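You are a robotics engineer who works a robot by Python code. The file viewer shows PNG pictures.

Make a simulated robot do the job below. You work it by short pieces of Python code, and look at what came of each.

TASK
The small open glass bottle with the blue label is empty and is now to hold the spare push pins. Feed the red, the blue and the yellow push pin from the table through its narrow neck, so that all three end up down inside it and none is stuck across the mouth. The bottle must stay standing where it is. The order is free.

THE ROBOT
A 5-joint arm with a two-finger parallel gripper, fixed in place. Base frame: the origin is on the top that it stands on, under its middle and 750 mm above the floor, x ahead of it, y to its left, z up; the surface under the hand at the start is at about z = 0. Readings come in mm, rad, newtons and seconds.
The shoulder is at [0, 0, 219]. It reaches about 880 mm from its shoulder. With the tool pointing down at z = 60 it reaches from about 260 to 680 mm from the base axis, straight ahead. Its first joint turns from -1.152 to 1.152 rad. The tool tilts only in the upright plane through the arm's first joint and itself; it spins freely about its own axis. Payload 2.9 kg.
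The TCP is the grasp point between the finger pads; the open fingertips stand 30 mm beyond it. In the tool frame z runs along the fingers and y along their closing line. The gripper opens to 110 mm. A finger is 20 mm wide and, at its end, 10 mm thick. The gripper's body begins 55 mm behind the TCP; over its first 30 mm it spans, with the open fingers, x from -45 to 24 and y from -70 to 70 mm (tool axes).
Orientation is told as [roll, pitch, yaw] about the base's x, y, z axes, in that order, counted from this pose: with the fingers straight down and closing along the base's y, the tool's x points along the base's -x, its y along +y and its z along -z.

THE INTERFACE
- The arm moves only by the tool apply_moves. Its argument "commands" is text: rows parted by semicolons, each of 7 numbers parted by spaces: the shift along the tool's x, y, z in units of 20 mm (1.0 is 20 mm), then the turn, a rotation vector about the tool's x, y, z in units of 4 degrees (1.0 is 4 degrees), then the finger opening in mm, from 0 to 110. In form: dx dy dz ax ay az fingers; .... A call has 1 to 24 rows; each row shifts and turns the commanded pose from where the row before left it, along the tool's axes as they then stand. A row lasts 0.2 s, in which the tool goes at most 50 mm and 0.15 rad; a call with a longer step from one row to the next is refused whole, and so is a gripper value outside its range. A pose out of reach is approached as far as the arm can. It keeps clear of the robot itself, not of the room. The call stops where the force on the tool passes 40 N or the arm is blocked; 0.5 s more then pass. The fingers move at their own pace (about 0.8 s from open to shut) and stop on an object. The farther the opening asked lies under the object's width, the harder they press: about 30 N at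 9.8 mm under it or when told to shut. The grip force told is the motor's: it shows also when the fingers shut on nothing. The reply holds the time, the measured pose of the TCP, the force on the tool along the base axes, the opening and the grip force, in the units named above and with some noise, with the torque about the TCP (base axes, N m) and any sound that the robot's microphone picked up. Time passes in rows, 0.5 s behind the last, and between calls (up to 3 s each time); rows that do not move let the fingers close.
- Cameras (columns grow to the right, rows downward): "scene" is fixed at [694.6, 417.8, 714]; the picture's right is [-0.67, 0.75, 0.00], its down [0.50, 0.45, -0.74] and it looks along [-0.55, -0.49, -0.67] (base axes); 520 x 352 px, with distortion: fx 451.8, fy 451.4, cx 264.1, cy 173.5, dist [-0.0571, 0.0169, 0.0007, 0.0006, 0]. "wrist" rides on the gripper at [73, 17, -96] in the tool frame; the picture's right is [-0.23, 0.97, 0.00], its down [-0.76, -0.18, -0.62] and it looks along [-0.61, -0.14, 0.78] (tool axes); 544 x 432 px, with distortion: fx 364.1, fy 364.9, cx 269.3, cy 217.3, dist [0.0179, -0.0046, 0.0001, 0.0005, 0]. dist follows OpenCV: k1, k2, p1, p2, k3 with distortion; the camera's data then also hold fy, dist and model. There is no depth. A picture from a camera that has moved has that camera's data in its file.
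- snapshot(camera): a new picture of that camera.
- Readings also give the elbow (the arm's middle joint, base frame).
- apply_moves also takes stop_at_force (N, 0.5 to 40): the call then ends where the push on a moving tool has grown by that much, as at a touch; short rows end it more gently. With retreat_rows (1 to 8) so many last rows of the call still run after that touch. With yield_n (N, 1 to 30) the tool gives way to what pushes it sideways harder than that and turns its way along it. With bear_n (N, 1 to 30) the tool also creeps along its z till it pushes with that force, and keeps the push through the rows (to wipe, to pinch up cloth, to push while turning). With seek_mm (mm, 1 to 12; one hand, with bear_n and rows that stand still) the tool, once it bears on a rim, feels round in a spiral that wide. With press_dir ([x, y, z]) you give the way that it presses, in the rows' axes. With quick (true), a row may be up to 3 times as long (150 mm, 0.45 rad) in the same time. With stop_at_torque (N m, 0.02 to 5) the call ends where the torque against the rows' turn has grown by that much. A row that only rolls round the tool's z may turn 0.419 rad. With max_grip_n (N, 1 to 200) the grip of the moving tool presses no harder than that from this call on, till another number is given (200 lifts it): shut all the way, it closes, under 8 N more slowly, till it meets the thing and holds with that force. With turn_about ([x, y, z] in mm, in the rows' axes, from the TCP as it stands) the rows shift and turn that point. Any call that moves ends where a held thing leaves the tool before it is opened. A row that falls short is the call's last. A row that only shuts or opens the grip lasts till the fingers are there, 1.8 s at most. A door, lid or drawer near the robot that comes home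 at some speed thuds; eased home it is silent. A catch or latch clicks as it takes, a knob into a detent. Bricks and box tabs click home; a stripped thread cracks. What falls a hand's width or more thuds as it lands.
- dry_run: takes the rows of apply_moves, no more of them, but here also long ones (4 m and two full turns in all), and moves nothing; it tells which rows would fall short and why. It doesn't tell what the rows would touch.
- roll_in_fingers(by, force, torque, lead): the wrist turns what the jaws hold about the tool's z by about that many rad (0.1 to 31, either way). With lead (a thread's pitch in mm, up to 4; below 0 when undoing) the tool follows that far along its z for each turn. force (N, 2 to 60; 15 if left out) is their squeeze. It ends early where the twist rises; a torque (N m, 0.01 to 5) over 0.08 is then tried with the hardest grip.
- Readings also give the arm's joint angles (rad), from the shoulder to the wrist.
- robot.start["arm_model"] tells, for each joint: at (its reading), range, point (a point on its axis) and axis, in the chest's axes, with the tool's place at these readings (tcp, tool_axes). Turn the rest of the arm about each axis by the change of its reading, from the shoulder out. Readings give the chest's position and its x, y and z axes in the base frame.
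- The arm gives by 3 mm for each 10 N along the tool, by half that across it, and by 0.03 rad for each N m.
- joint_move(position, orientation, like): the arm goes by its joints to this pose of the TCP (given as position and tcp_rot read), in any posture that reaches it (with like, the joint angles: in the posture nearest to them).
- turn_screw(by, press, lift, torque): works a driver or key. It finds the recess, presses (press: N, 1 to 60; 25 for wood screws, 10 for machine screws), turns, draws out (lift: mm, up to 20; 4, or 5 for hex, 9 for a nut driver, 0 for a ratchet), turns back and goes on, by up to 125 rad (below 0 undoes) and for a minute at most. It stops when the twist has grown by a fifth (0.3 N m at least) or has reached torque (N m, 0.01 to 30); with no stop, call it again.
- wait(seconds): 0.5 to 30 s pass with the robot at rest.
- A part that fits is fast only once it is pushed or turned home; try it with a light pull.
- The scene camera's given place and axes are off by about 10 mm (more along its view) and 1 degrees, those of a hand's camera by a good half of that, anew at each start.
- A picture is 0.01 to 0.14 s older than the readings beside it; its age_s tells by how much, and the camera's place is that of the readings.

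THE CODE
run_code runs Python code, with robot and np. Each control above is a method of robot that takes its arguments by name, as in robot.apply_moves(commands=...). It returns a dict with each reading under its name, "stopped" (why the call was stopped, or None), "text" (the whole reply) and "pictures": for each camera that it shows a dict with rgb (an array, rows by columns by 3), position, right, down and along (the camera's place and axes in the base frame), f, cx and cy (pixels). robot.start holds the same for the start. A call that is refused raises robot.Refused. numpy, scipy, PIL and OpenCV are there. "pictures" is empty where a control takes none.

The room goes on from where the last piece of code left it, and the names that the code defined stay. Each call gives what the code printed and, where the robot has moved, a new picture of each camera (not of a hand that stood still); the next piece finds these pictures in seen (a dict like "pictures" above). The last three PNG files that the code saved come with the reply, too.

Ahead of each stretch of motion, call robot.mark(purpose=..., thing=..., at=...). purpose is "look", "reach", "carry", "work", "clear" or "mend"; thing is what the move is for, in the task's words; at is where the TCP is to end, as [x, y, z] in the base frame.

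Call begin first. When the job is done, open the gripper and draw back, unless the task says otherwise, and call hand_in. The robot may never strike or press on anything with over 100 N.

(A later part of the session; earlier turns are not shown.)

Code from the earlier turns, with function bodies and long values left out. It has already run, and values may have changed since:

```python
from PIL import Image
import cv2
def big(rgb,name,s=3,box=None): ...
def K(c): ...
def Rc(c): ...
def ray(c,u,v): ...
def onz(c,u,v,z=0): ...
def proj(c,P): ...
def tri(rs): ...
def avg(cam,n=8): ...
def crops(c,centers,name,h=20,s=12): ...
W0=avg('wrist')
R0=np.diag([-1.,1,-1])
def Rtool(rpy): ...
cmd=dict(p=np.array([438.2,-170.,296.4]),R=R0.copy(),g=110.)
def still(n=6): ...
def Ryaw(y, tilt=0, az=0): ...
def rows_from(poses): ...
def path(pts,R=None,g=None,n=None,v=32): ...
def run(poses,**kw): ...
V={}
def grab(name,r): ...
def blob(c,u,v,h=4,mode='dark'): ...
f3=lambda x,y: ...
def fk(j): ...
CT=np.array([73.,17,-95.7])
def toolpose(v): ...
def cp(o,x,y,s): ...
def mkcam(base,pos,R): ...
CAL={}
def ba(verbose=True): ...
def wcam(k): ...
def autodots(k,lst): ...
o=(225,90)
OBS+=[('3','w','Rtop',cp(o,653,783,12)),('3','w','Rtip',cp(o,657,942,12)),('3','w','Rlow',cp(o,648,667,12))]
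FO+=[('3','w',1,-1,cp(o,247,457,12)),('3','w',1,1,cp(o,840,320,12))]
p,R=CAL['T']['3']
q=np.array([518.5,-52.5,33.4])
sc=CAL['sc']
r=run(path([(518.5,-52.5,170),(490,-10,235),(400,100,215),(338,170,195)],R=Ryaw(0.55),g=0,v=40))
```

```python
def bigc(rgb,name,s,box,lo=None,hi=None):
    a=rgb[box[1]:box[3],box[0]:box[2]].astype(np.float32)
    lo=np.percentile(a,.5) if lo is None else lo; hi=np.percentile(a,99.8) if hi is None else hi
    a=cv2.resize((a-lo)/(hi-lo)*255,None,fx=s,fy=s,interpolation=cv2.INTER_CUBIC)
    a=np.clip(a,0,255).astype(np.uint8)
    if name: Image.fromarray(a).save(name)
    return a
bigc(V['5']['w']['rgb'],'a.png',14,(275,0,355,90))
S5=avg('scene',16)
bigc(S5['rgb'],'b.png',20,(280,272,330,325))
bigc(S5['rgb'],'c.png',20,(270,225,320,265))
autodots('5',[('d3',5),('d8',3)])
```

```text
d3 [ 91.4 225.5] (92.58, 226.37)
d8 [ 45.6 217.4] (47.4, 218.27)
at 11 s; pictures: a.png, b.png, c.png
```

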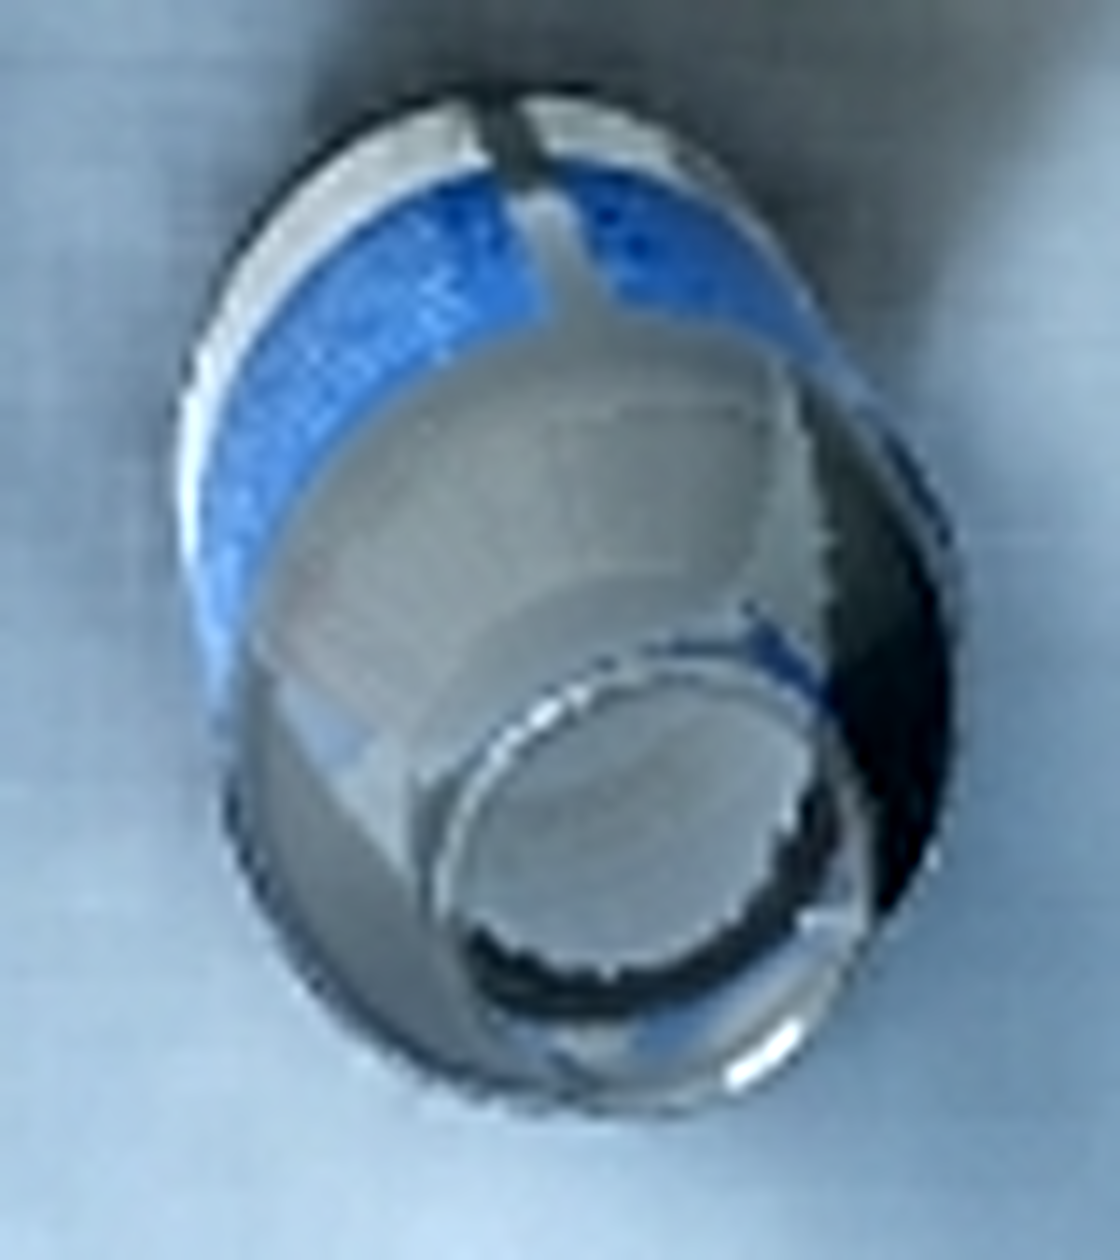

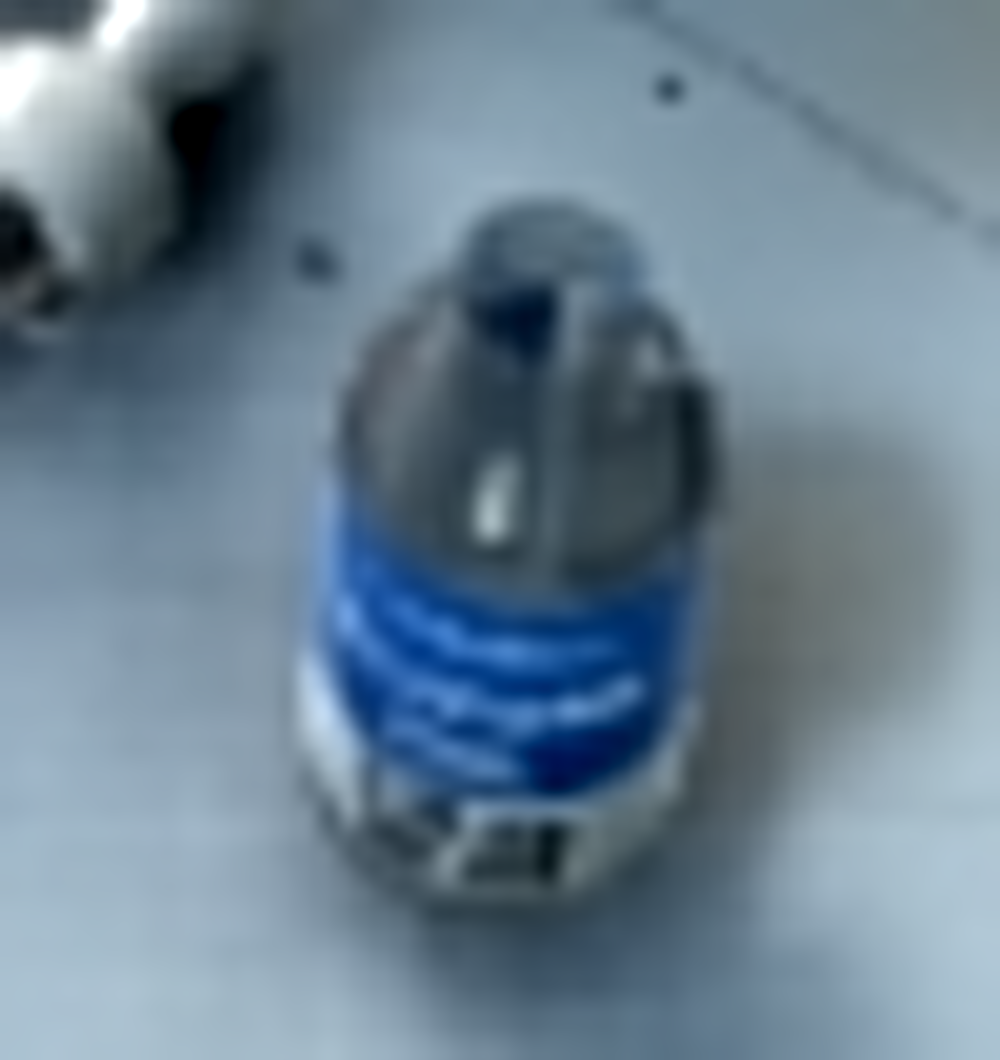

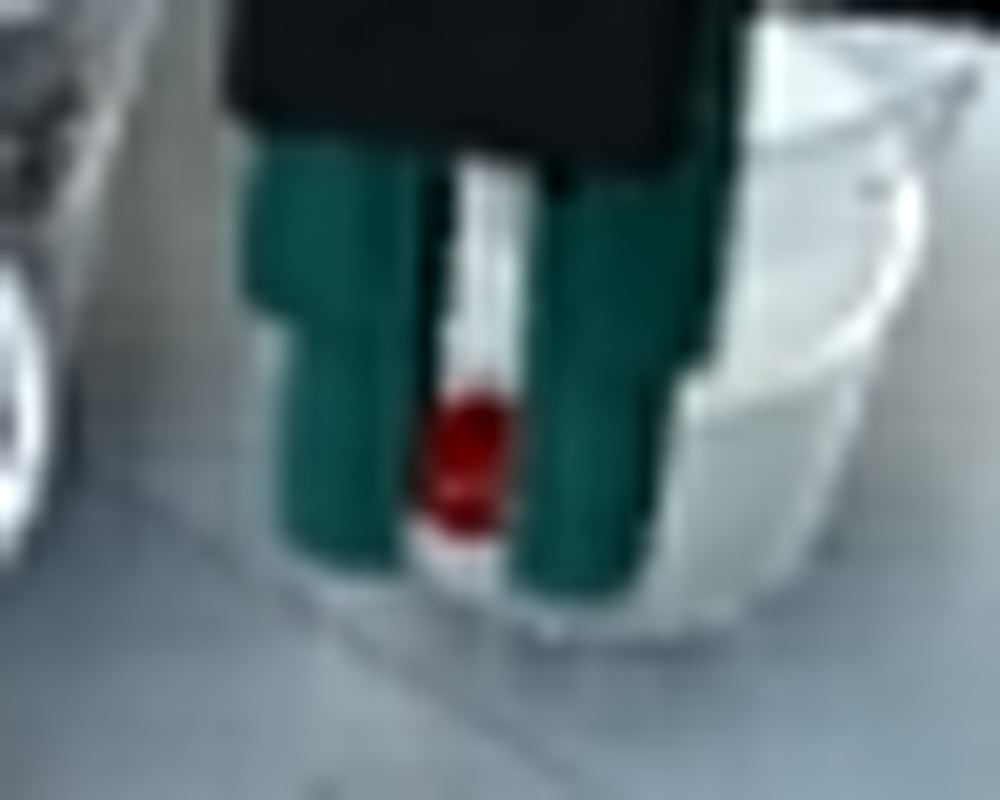

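```python
OBS+=[('5','w','M',cp((275,0),655,880,14)),('0','s','M',cp((280,272),552,272,20))]
FO+=[('5','s',-1,-1,cp((270,225),402,577,20)),('5','s',-1,1,cp((270,225),508,597,20))]
OBS+=[('5','w','pip',f3(634,227)),('0','s','pip',cp((160,130),612,1040,6))]
OBS=[o for o in OBS if o[2]!='pip']
ba()
c=CAL['cams']['5','w'];M=CAL['P']['M']
def ring(c,C,r,n=60): 
    t=np.linspace(0,2*np.pi,n); return proj(c,np.array(C)+np.c_[r*np.cos(t),r*np.sin(t),0*t])
def overlay(rgb,c,box,s,rings,name=None):
    a=bigc(rgb,None,s,box).copy()
    for C,r,col in rings:
        for u in ring(c,C,r): cv2.circle(a,tuple(int(round(x)) for x in (u+.5-box[:2])*s),2,col,-1)
    if name: Image.fromarray(a).save(name)
    return a
rs=[(M,9,(255,255,0)),(M,7.5,(255,0,0)),([M[0],M[1],2],17,(0,255,0)),([M[0],M[1],46],17,(0,255,0))]
overlay(V['5']['w']['rgb'],c,(275,0,355,90),12,rs,'a.png');overlay(S5['rgb'],CAL['sc'],(280,272,330,325),16,rs,'b.png');
```

```text
res ('2', 'w', -1, -1) [-0.17  1.04]
cost 16.260219384237747 
wrist [ -5.94  -4.09  -0.81  -2.29 -20.42   5.98] [0.41 0.28 0.64 1.65 2.59 1.64] 
scene [-2.7  5.2  5.7  8.3 -5.4 -3.6] [3.9 3.1 3.2 4.5 4.4 3.7] 
finger [-0.42  0.88 -0.02] table [-0.6  -0.1   0.67] [0.84 1.99 1.81]
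M [325.86 195.83  77.55] [0.56 0.59 1.38]
Rlow [ 5.1892e+02 -5.3090e+01  3.0000e-01] [0.67 0.34 1.3 ]
Rtip [519.67 -53.31  15.89] [0.98 0.35 1.83]
Rtop [518.69 -53.12   8.17] [0.6  0.32 1.12]
view 3 [516.47 -53.99  33.77] cmd [516.2 -53.3  33.6] rot [ 0.0016 -0.      0.0001]
view 4 [518.69 -54.21  32.43] cmd [518.5 -52.5  33.4] rot [ 0.0005 -0.001  -0.0009]
view 5 [337.79 170.58 194.8 ] cmd [338. 170. 195.] rot [ 4.000e-04 -5.000e-03  5.472e-01]
at 11 s; pictures: a.png, b.png
```

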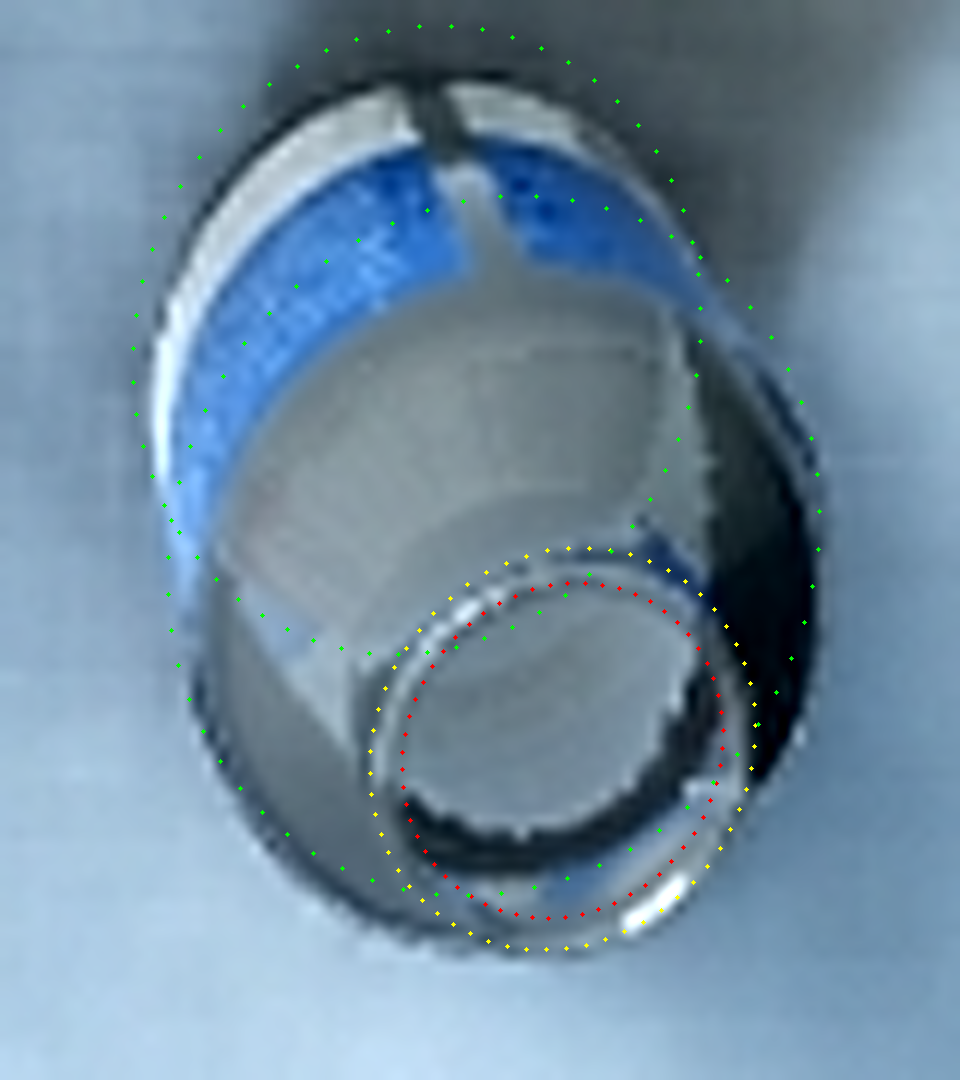

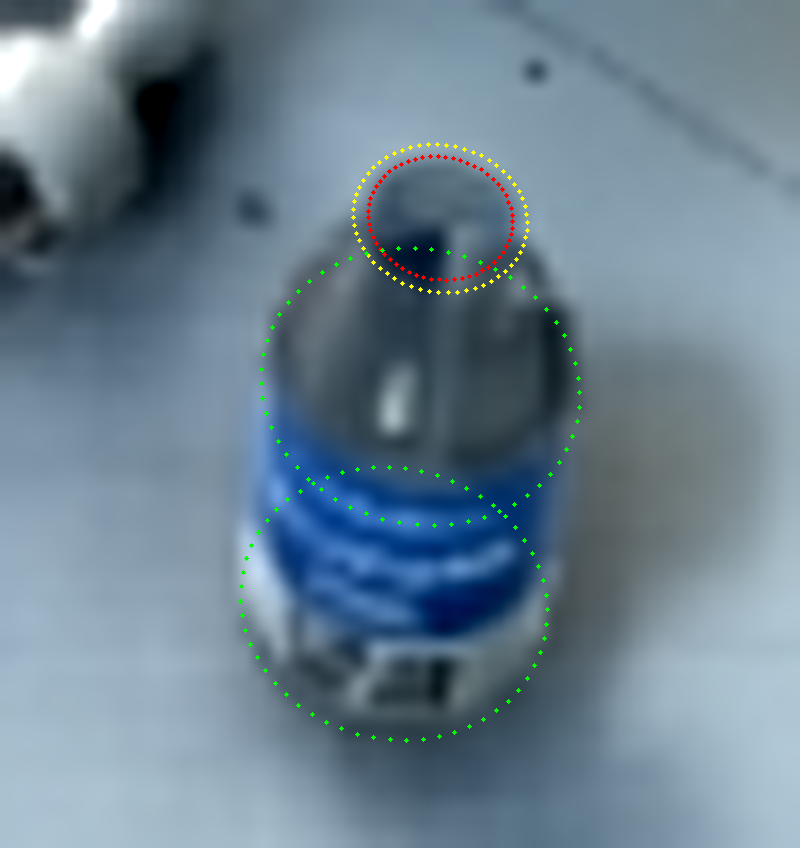

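```python
robot.mark(purpose='carry',thing='red push pin',at=[326,196,108])
r=run(path([(326,195.8,175),(326,195.8,135)],v=25))
grab('6',r)
c=wcam('6')
rs=[(M,9,(255,255,0)),(M,7.5,(255,0,0))]
bigc(V['6']['w']['rgb'],'a.png',10,(220,25,330,175))
overlay(V['6']['w']['rgb'],c,(240,85,315,175),12,rs,'b.png');bigc(V['6']['s']['rgb'],'c.png',16,(280,252,335,325));
```

```text
clock: 12.2
position: [324.7, 196.5, 136.1]
tcp_rot: [0.001, -0.007, 0.549]
force: [0.2, 0.1, 0.3]
ft_torque: [0.02, 0.02, -0.01]
grip_width: 6.1
grasp_force: 26.2
joint angles: [-0.545, 0.232, 0.0, 2.072, 0.0, 0.834, -0.005]
elbow: [89.1, 53.9, 541.0]
joints allow a turn about the tool's z of: [2.967, -2.967]
chest position: [-0.2, -0.8, 219.1]
chest axes: [[1.0, 0.0, 0.0], [0.0, 1.0, 0.0], [0.0, 0.0, 1.0]]
stopped None cmd [326.  195.8 135. ]
at 12 s; pictures: scene, wrist, a.png, b.png, c.png
```

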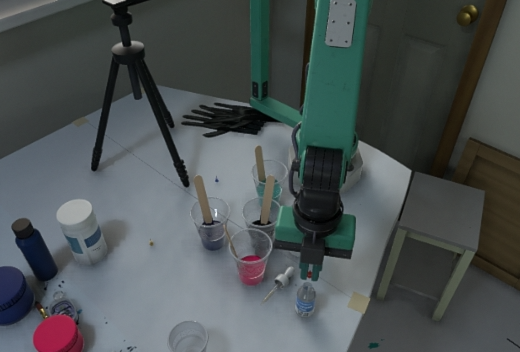

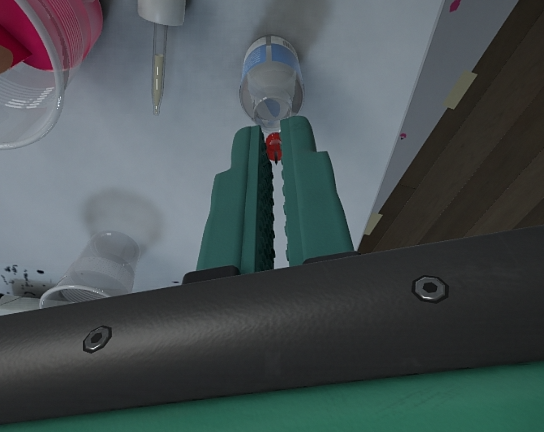

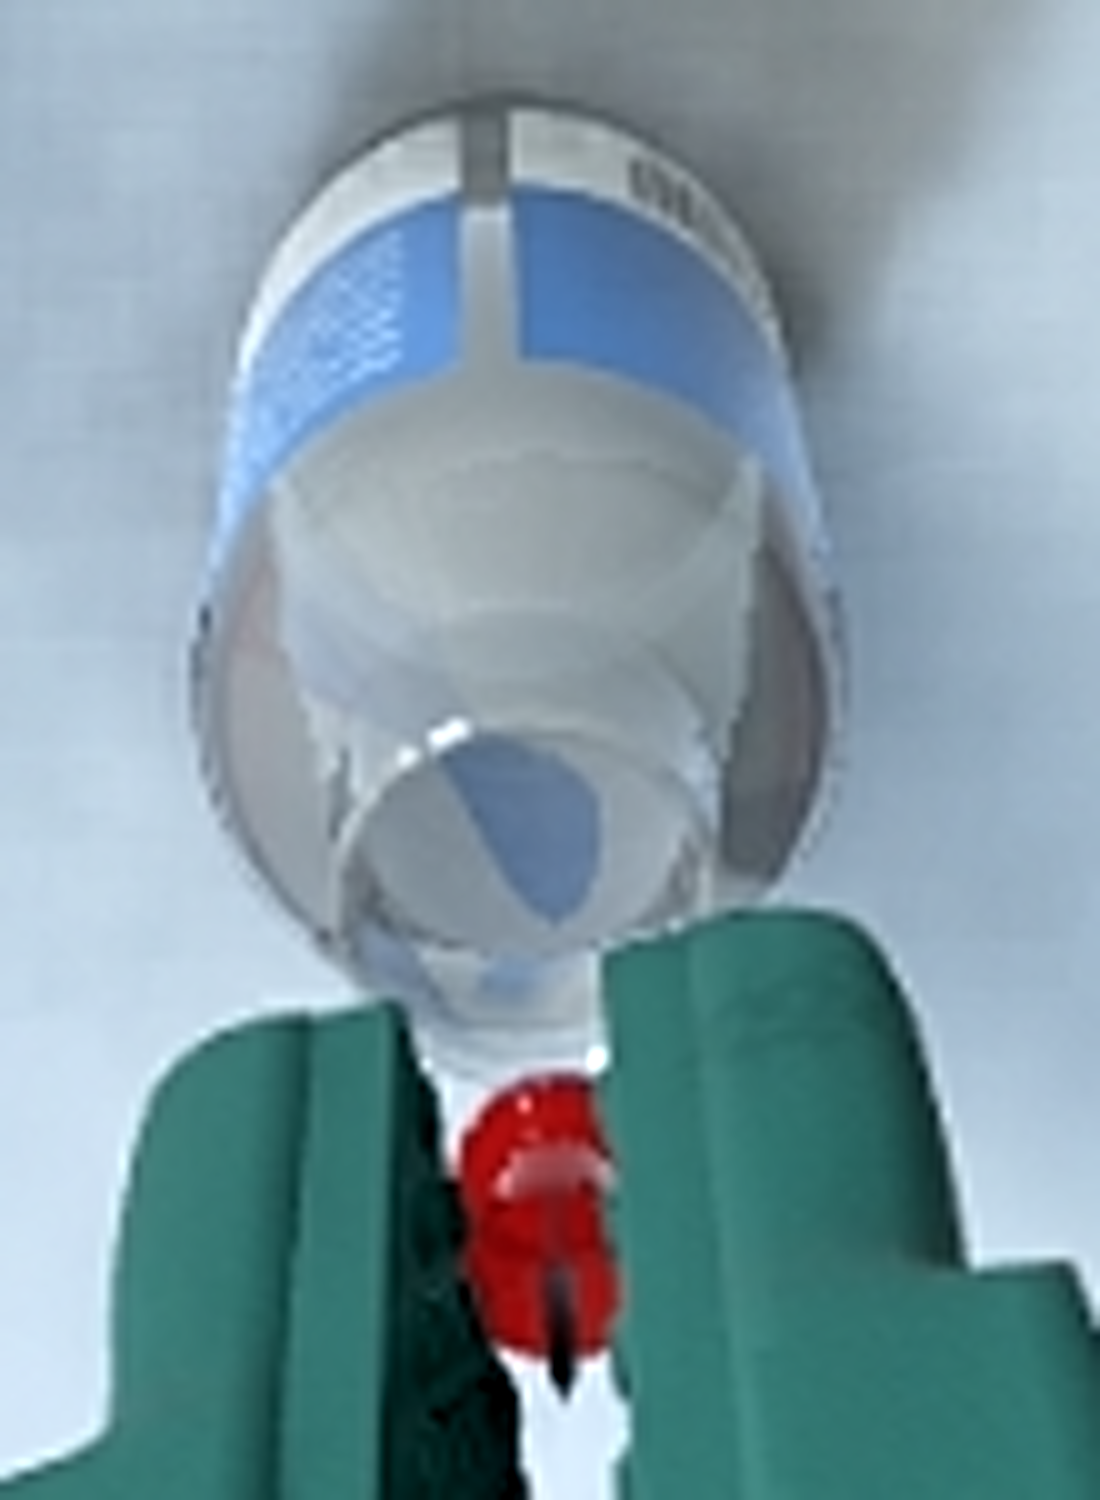

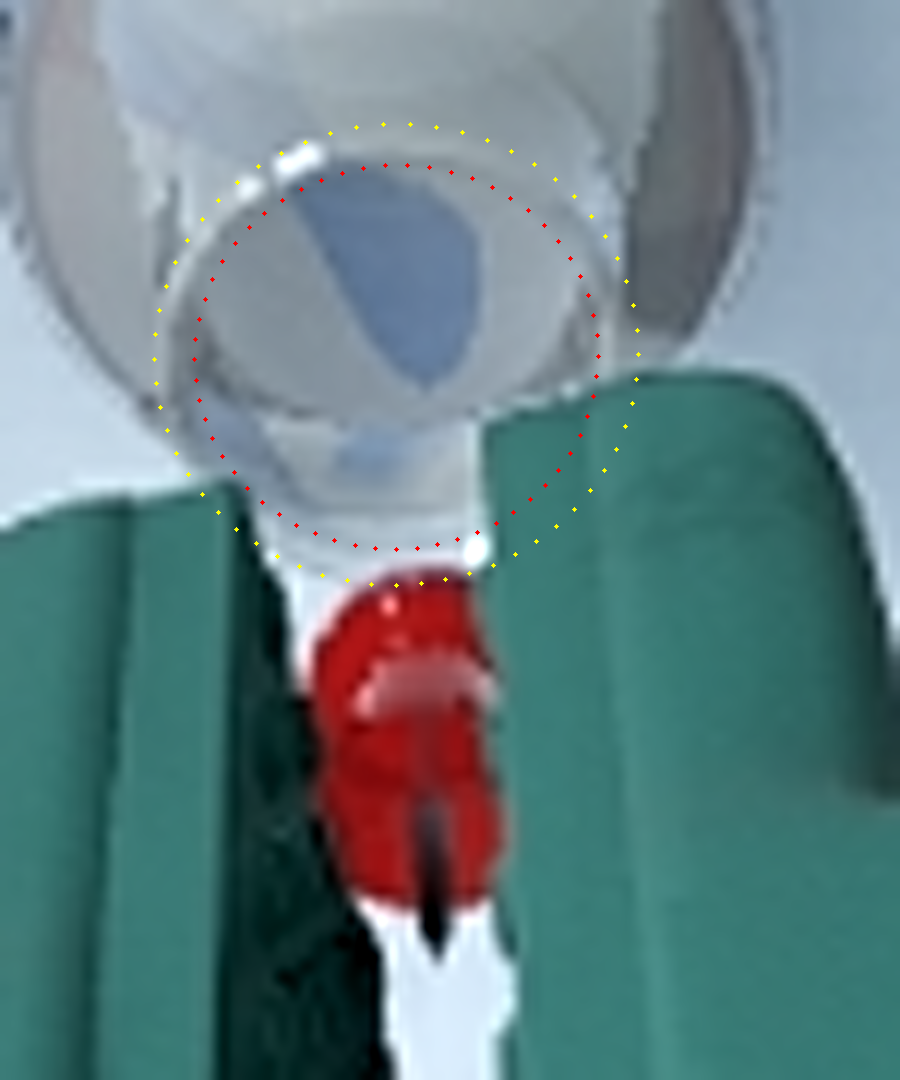

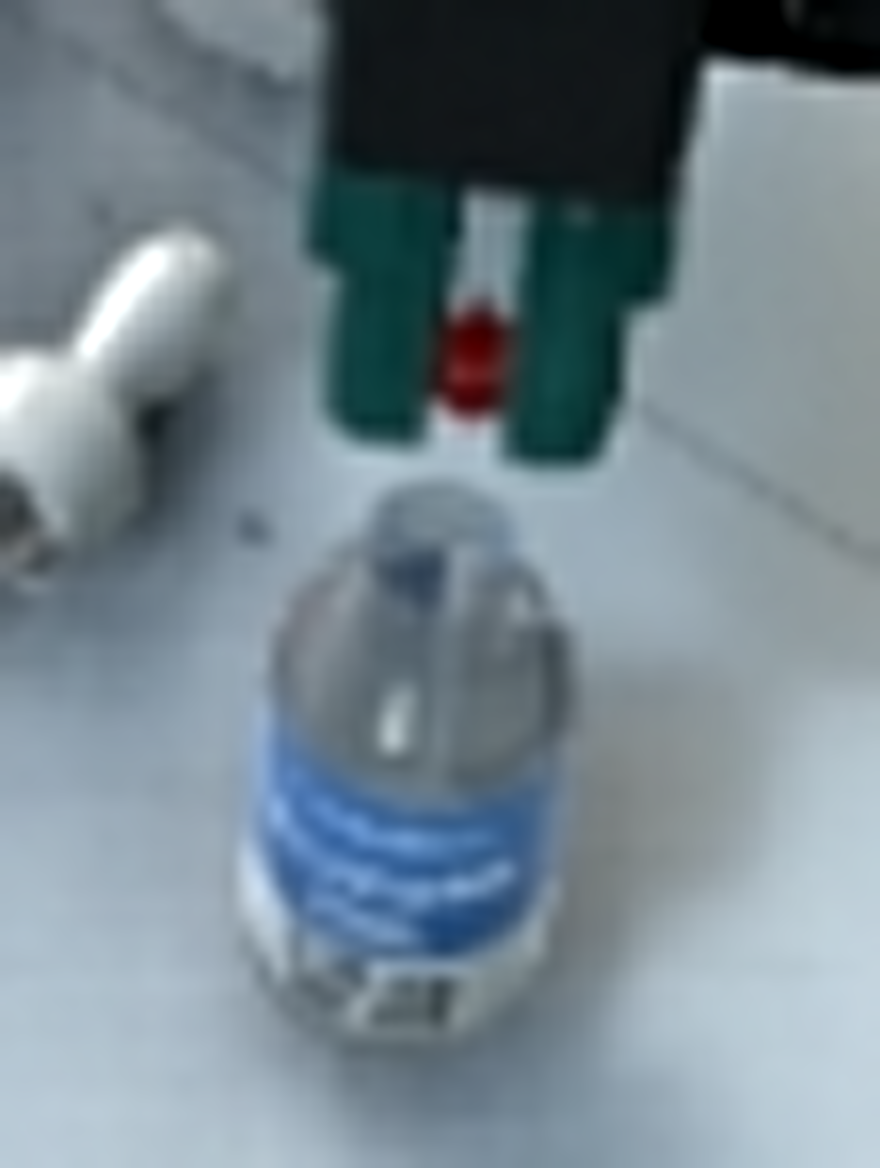

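```python
OBS=[o for o in OBS if not(o[2]=='M' and o[1]=='s')]
OBS+=[('6','w','M',cp((240,85),391,361,12)),('0','s','M',cp((280,272),552,283,20))]
FO+=[('6','s',-1,-1,cp((280,252),424,449,16)),('6','s',-1,1,cp((280,252),501,461,16))]
autodots('6',[('d3',5)])
OBS+=[('6','w','lab',cp((220,25),487,207,10)),('5','w','lab',cp((275,0),533,192,14))]
ba()
M=CAL['P']['M'];p,R=CAL['T']['6'];c=CAL['cams']['6','w']
print('mouth in tool',R.T@(M-p))
def intool(uv,z):
    c=mkcam(W0,CAL['ct'],CAL['cr']); return onz(c,*uv,z)
print('pin',intool(cp((240,85),428,803,12),24.7))
```

```text
d3 [ 39.8 271.3] (40.02, 271.42)
  res ('2', 'w', -1, -1) [-0.16  1.03]
cost 18.217361448006564 
wrist [ -5.98  -4.05  -0.8   -2.08 -20.23   6.21] [0.4  0.26 0.63 1.52 2.54 1.51] 
scene [-2.8  4.9  5.2  8.1 -5.4 -3.7] [3.8 3.1 3.1 4.4 4.3 3.5] 
finger [-0.43  0.88 -0.02] table [-0.61 -0.1   0.55] [0.81 1.99 1.78]
M [326.18 195.91  76.56] [0.48 0.42 1.16]
Rlow [ 5.1893e+02 -5.3120e+01  3.0000e-01] [0.65 0.33 1.28]
Rtip [519.68 -53.34  15.89] [0.98 0.34 1.81]
Rtop [518.7  -53.14   8.18] [0.59 0.32 1.1 ]
lab [312.38 190.11  24.26] [0.94 0.66 4.13]
view 4 [518.69 -54.21  32.43] cmd [518.5 -52.5  33.4] rot [ 0.0005 -0.001  -0.0009]
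view 5 [337.81 170.42 194.73] cmd [338. 170. 195.] rot [ 3.00e-04 -4.60e-03  5.48e-01]
view 6 [324.98 196.33 135.68] cmd [326.  195.8 135. ] rot [ 0.0007 -0.0061  0.5483]
mouth in tool [-0.45370134 -1.02502705 59.1320479 ]
pin [ 1.78938712e-03 -1.18335461e-01  2.47000000e+01]
at 12 s; pictures: none, as the robot has not moved
```

```python
q=cmd['p']+R@np.array([-0.45,-0.9,27.6])
robot.mark(purpose='carry',thing='red push pin',at=[float(x) for x in q.round(1)])
r=run(path([q],n=6),stop_at_force=3)
grab('7',r)
c=wcam('7');p7,R7=toolpose(V['7']);print('mouth in tool',R7.T@(M-p7))
rs=[(M,9,(255,255,0)),(M,7.5,(255,0,0))]
bigc(V['7']['w']['rgb'],'a.png',10,(220,40,330,190))
overlay(V['7']['w']['rgb'],c,(240,95,315,185),12,rs,'b.png');bigc(V['7']['s']['rgb'],'c.png',16,(280,252,335,325));
print((proj(c,CAL['P']['lab'])[0]+.5-(220,40))*10)
```

```text
clock: 14.0
position: [327.0, 195.5, 108.7]
tcp_rot: [0.001, -0.007, 0.549]
force: [0.3, 0.8, -0.9]
ft_torque: [-0.01, 0.0, 0.0]
grip_width: 6.1
grasp_force: 25.8
joint angles: [-0.536, 0.291, 0.0, 2.094, 0.0, 0.752, -0.012]
elbow: [106.8, 66.0, 536.5]
joints allow a turn about the tool's z of: [2.967, -2.967]
chest position: [-0.2, -0.8, 219.1]
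chest axes: [[1.0, 0.0, 0.0], [0.0, 1.0, 0.0], [0.0, 0.0, 1.0]]
stopped None cmd [327.  195.4 107.4]
mouth in tool [ 0.69702065  1.35811174 32.00228738]
[535.2893675  182.44294734]
at 14 s; pictures: scene, wrist, a.png, b.png, c.png
```

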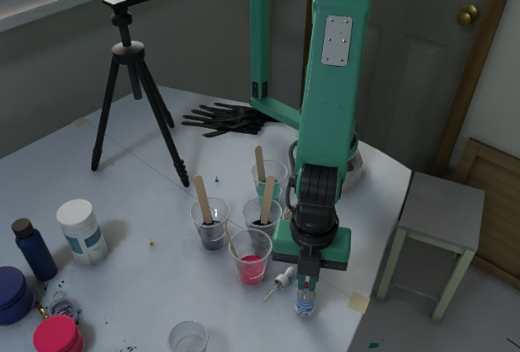

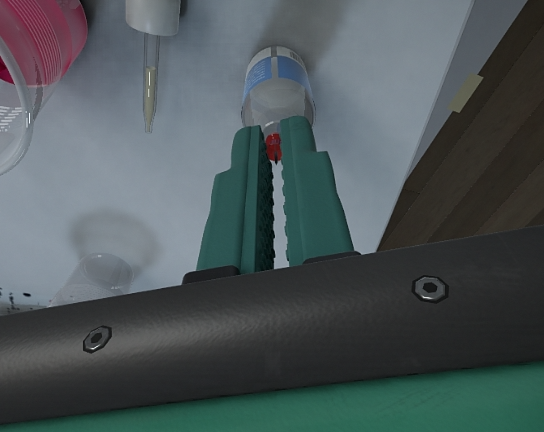

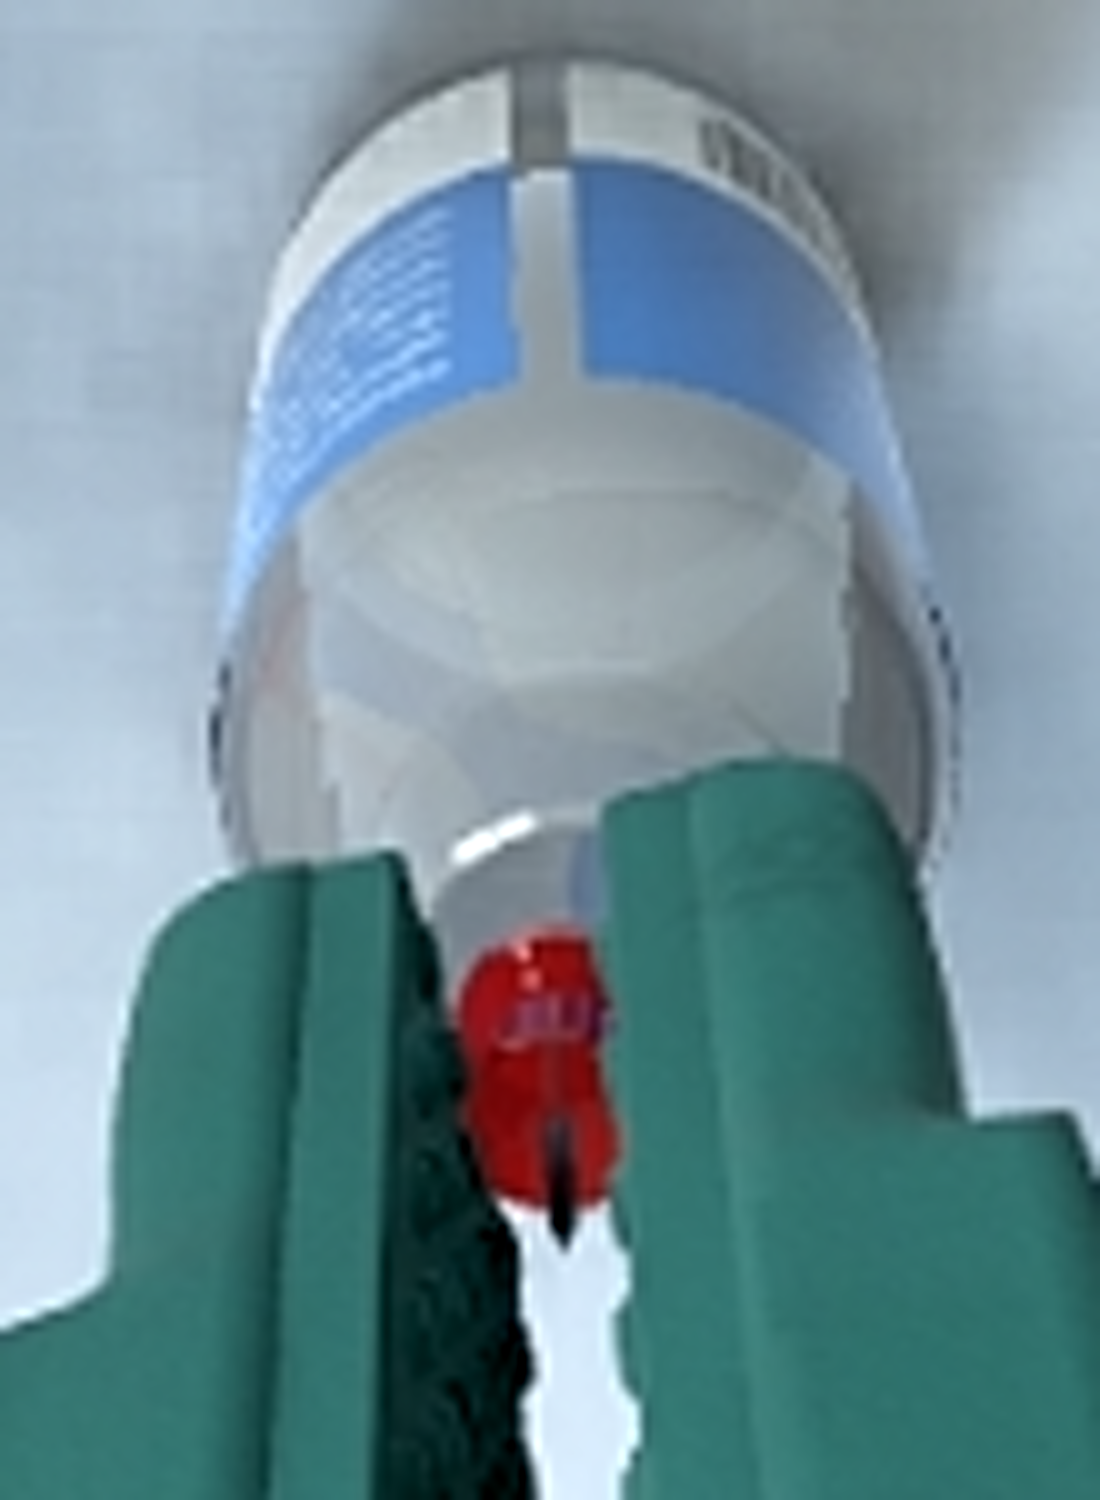

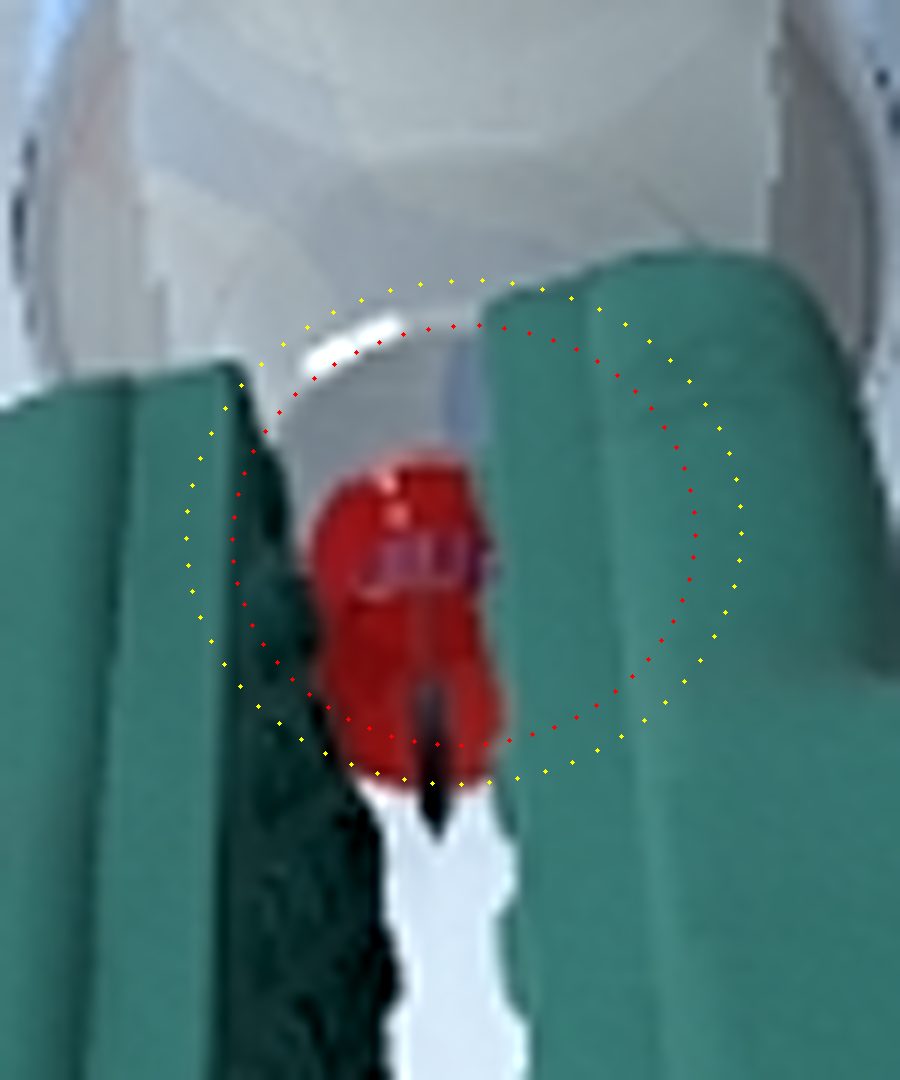

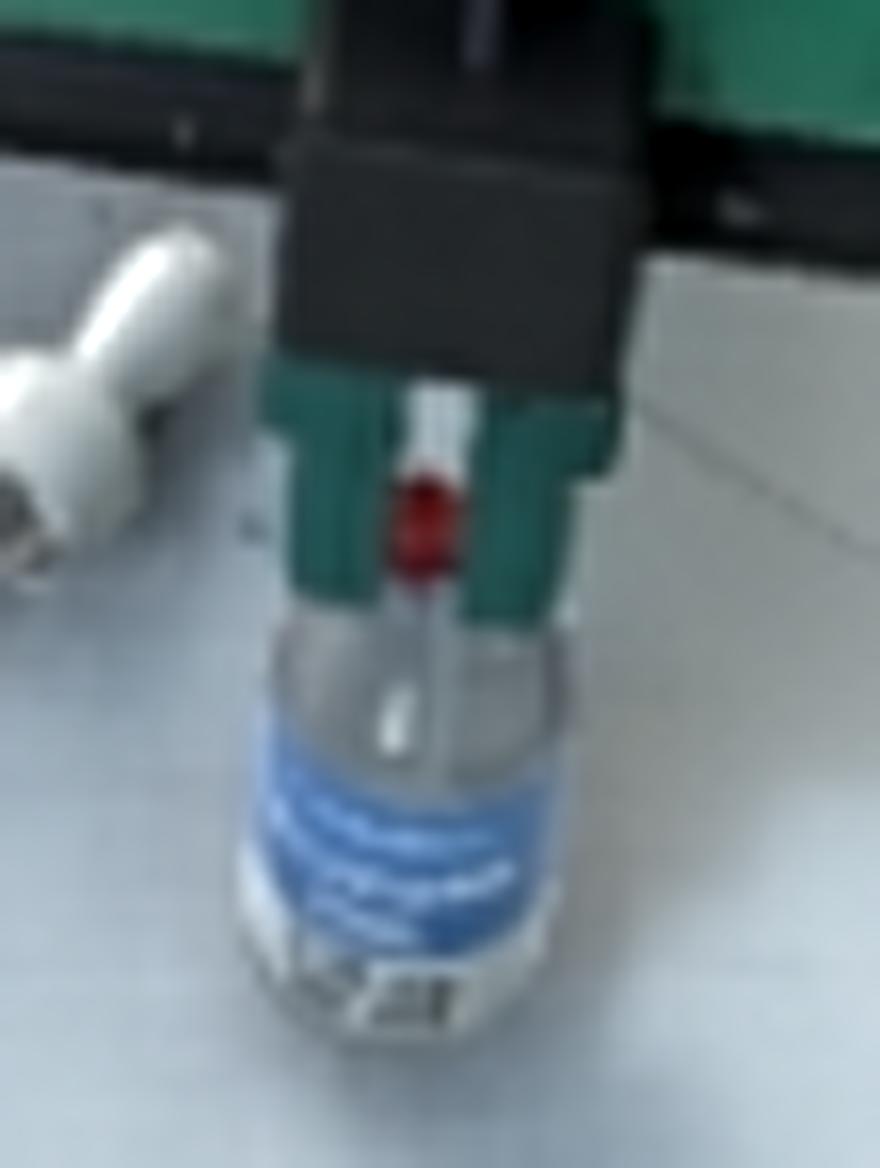

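```python
q=np.array([326.0,196.1,107.0]);RB=cmd['R'].copy();QB=q.copy()
robot.mark(purpose='clear',thing='red push pin',at=[326,196,107])
r=run([(q,RB,0),(q,RB,0),(q,RB,20),(q,RB,20)])
grab('8',r)
bigc(V['8']['w']['rgb'],'a.png',10,(220,40,330,190));bigc(V['8']['s']['rgb'],'c.png',16,(280,252,335,325));
```

```text
clock: 15.0
position: [326.5, 196.1, 107.8]
tcp_rot: [0.001, -0.007, 0.549]
force: [0.4, -0.4, 0.7]
mean force: [-0.22, -0.36, -0.09]
ft_torque: [0.02, -0.01, 0.0]
grip_width: 20.2
grasp_force: 0.1
joint angles: [-0.541, 0.291, 0.0, 2.096, 0.0, 0.752, -0.007]
elbow: [105.1, 65.3, 536.3]
joints allow a turn about the tool's z of: [2.967, -2.967]
chest position: [-0.2, -0.8, 219.1]
chest axes: [[1.0, 0.0, 0.0], [0.0, 1.0, 0.0], [0.0, 0.0, 1.0]]
stopped None cmd [326.  196.1 107. ]
at 15 s; pictures: scene, wrist, a.png, c.png
```

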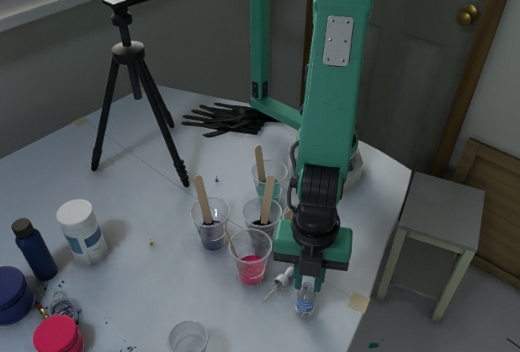

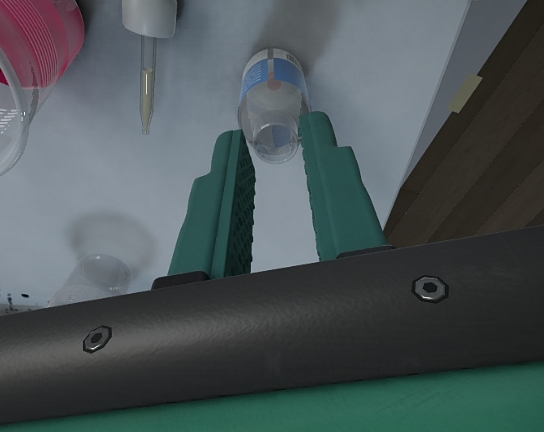

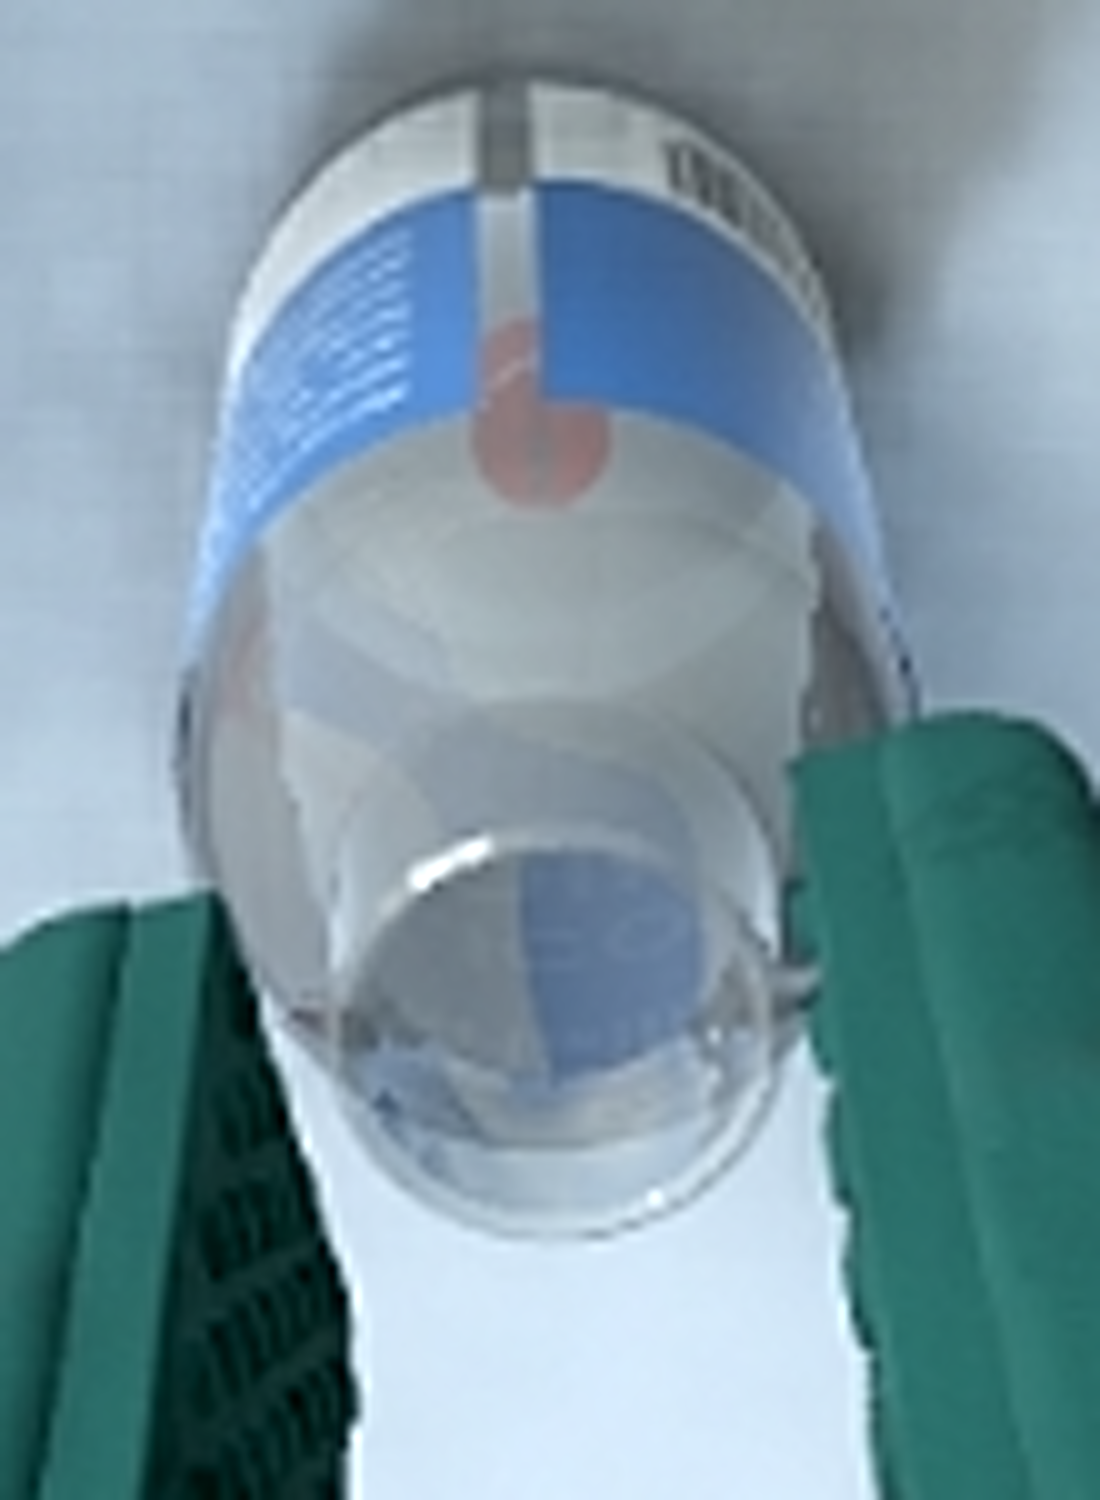

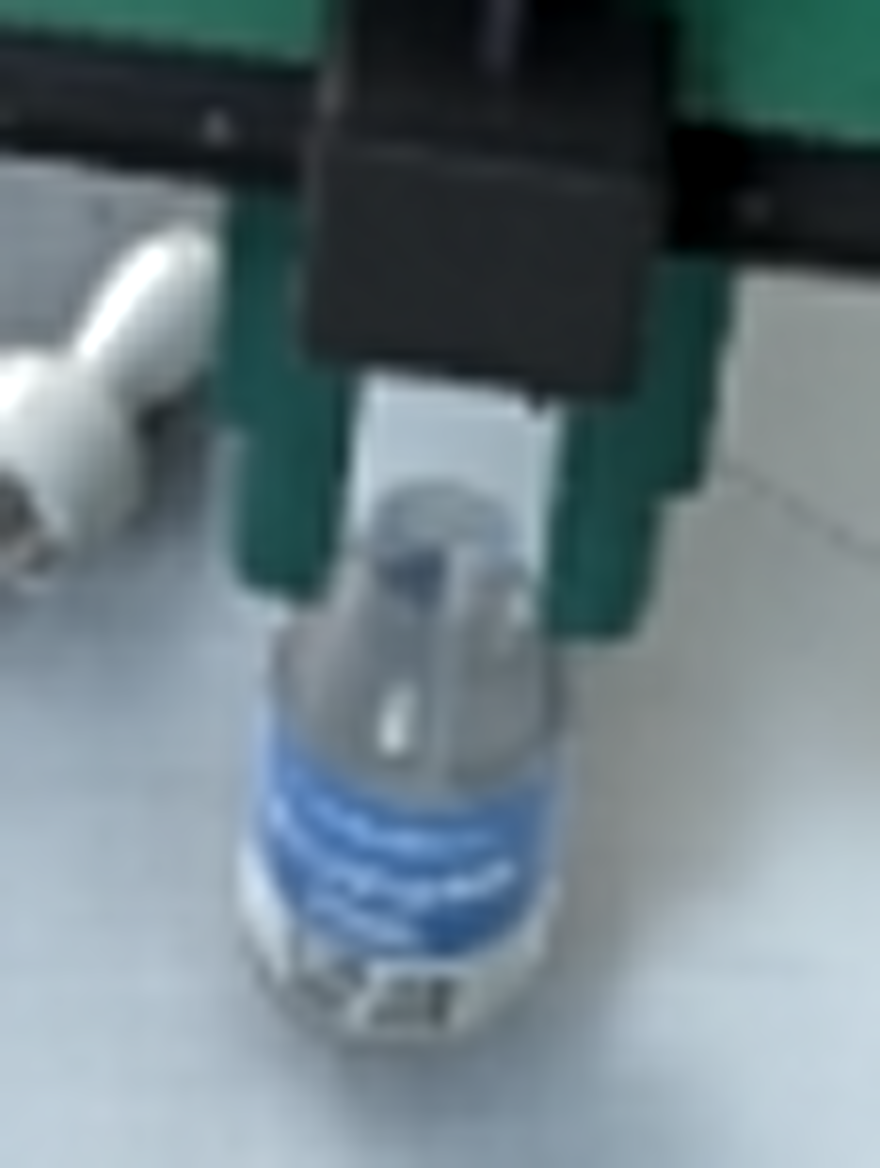

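```python
OBS+=[('8','w','M',cp((220,40),557,1033,10)),('8','w','lab',cp((220,40),506,192,10)),('7','w','lab',cp((220,40),541,172,10))]
ba();sc=CAL['sc'];M=CAL['P']['M'];p,R=CAL['T']['8'];print('mouth in tool',R.T@(M-p))
print('yellow',onz(sc,*cp((129,221),665-440,226,10),1).round(1),'blue',onz(sc,*cp((195,157),1098-880,236,10),1).round(1))
o=(160,130)
for n,uv in dict(s1=(228,268),s2=(384,566),s3=(775,470),s4=(665,272),s5=(590,93)).items():
    print(n,[onz(sc,*cp(o,*uv,6),z).round(0) for z in (130,145,160)])
for n,uv,w in [('c1',(302,490),120),('c2',(545,695),130),('c3',(857,525),120),('c4',(613,490),120),('c5',(660,252),108)]:
    print(n,[onz(sc,*cp(o,*uv,6),z).round(0) for z in (80,90,100)],np.linalg.norm(onz(sc,*cp(o,*uv,6),90)-onz(sc,*cp(o,uv[0]+w,uv[1],6),90)))
for z in (200,230,260,290): print('tripod hub',onz(sc,128,52,z).round(0))
big(V['8']['s']['rgb'],'a.png',5,(60,0,300,260))
```

```text
res ('2', 'w', -1, -1) [-0.16  1.03]
cost 19.507037018015957 
wrist [ -6.    -4.06  -0.79  -2.09 -20.16   6.1 ] [0.4  0.26 0.63 1.5  2.52 1.47] 
scene [-2.8  5.   5.5  8.3 -5.4 -3.5] [3.8 3.1 3.  4.4 4.3 3.5] 
finger [-0.43  0.87 -0.03] table [-0.66 -0.1   0.55] [0.8  1.99 1.78]
M [326.08 195.99  76.77] [0.47 0.34 1.1 ]
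Rlow [ 5.1892e+02 -5.3110e+01  2.6000e-01] [0.65 0.33 1.27]
Rtip [519.68 -53.33  15.85] [0.98 0.34 1.81]
Rtop [518.7  -53.14   8.14] [0.59 0.31 1.09]
lab [312.63 190.28  22.13] [0.94 0.51 3.61]
view 6 [324.86 196.37 135.76] cmd [326.  195.8 135. ] rot [ 0.0007 -0.0058  0.5483]
view 7 [327.48 194.86 108.59] cmd [326.99 195.37 107.4 ] rot [ 0.0008 -0.006   0.5491]
view 8 [326.31 196.07 107.53] cmd [326.  196.1 107. ] rot [ 0.0006 -0.0066  0.5486]
mouth in tool [ 0.43418991  0.03351352 30.75682952]
yellow [ 413.5 -126.7    1. ] blue [ 196.6 -161.6    1. ]
s1 [array([298., -96., 130.]), array([308., -83., 145.]), array([318., -69., 160.])]
s2 [array([353.,  32., 130.]), array([362.,  41., 145.]), array([371.,  51., 160.])]
s3 [array([250.,  91., 130.]), array([261., 100., 145.]), array([272., 108., 160.])]
s4 [array([206.,  10., 130.]), array([218.,  21., 145.]), array([231.,  31., 160.])]
s5 [array([155., -69., 130.]), array([168., -56., 145.]), array([182., -44., 160.])]
c1 [array([320., -44.,  80.]), array([326., -37.,  90.]), array([331., -29., 100.])] 37.79158372866431
c2 [array([329.,  70.,  80.]), array([334.,  76.,  90.]), array([340.,  81., 100.])] 38.05403030506427
c3 [array([213.,  98.,  80.]), array([221., 103.,  90.]), array([228., 108., 100.])] 37.351552795142474
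c4 [array([253.,  30.,  80.]), array([260.,  36.,  90.]), array([267.,  42., 100.])] 37.75137836519724
c5 [array([158., -33.,  80.]), array([167., -26.,  90.]), array([175., -19., 100.])] 37.23574832027144
tripod hub [ 162. -488.  200.]
tripod hub [ 192. -435.  230.]
tripod hub [ 223. -383.  260.]
tripod hub [ 254. -330.  290.]
at 15 s; pictures: a.png
```

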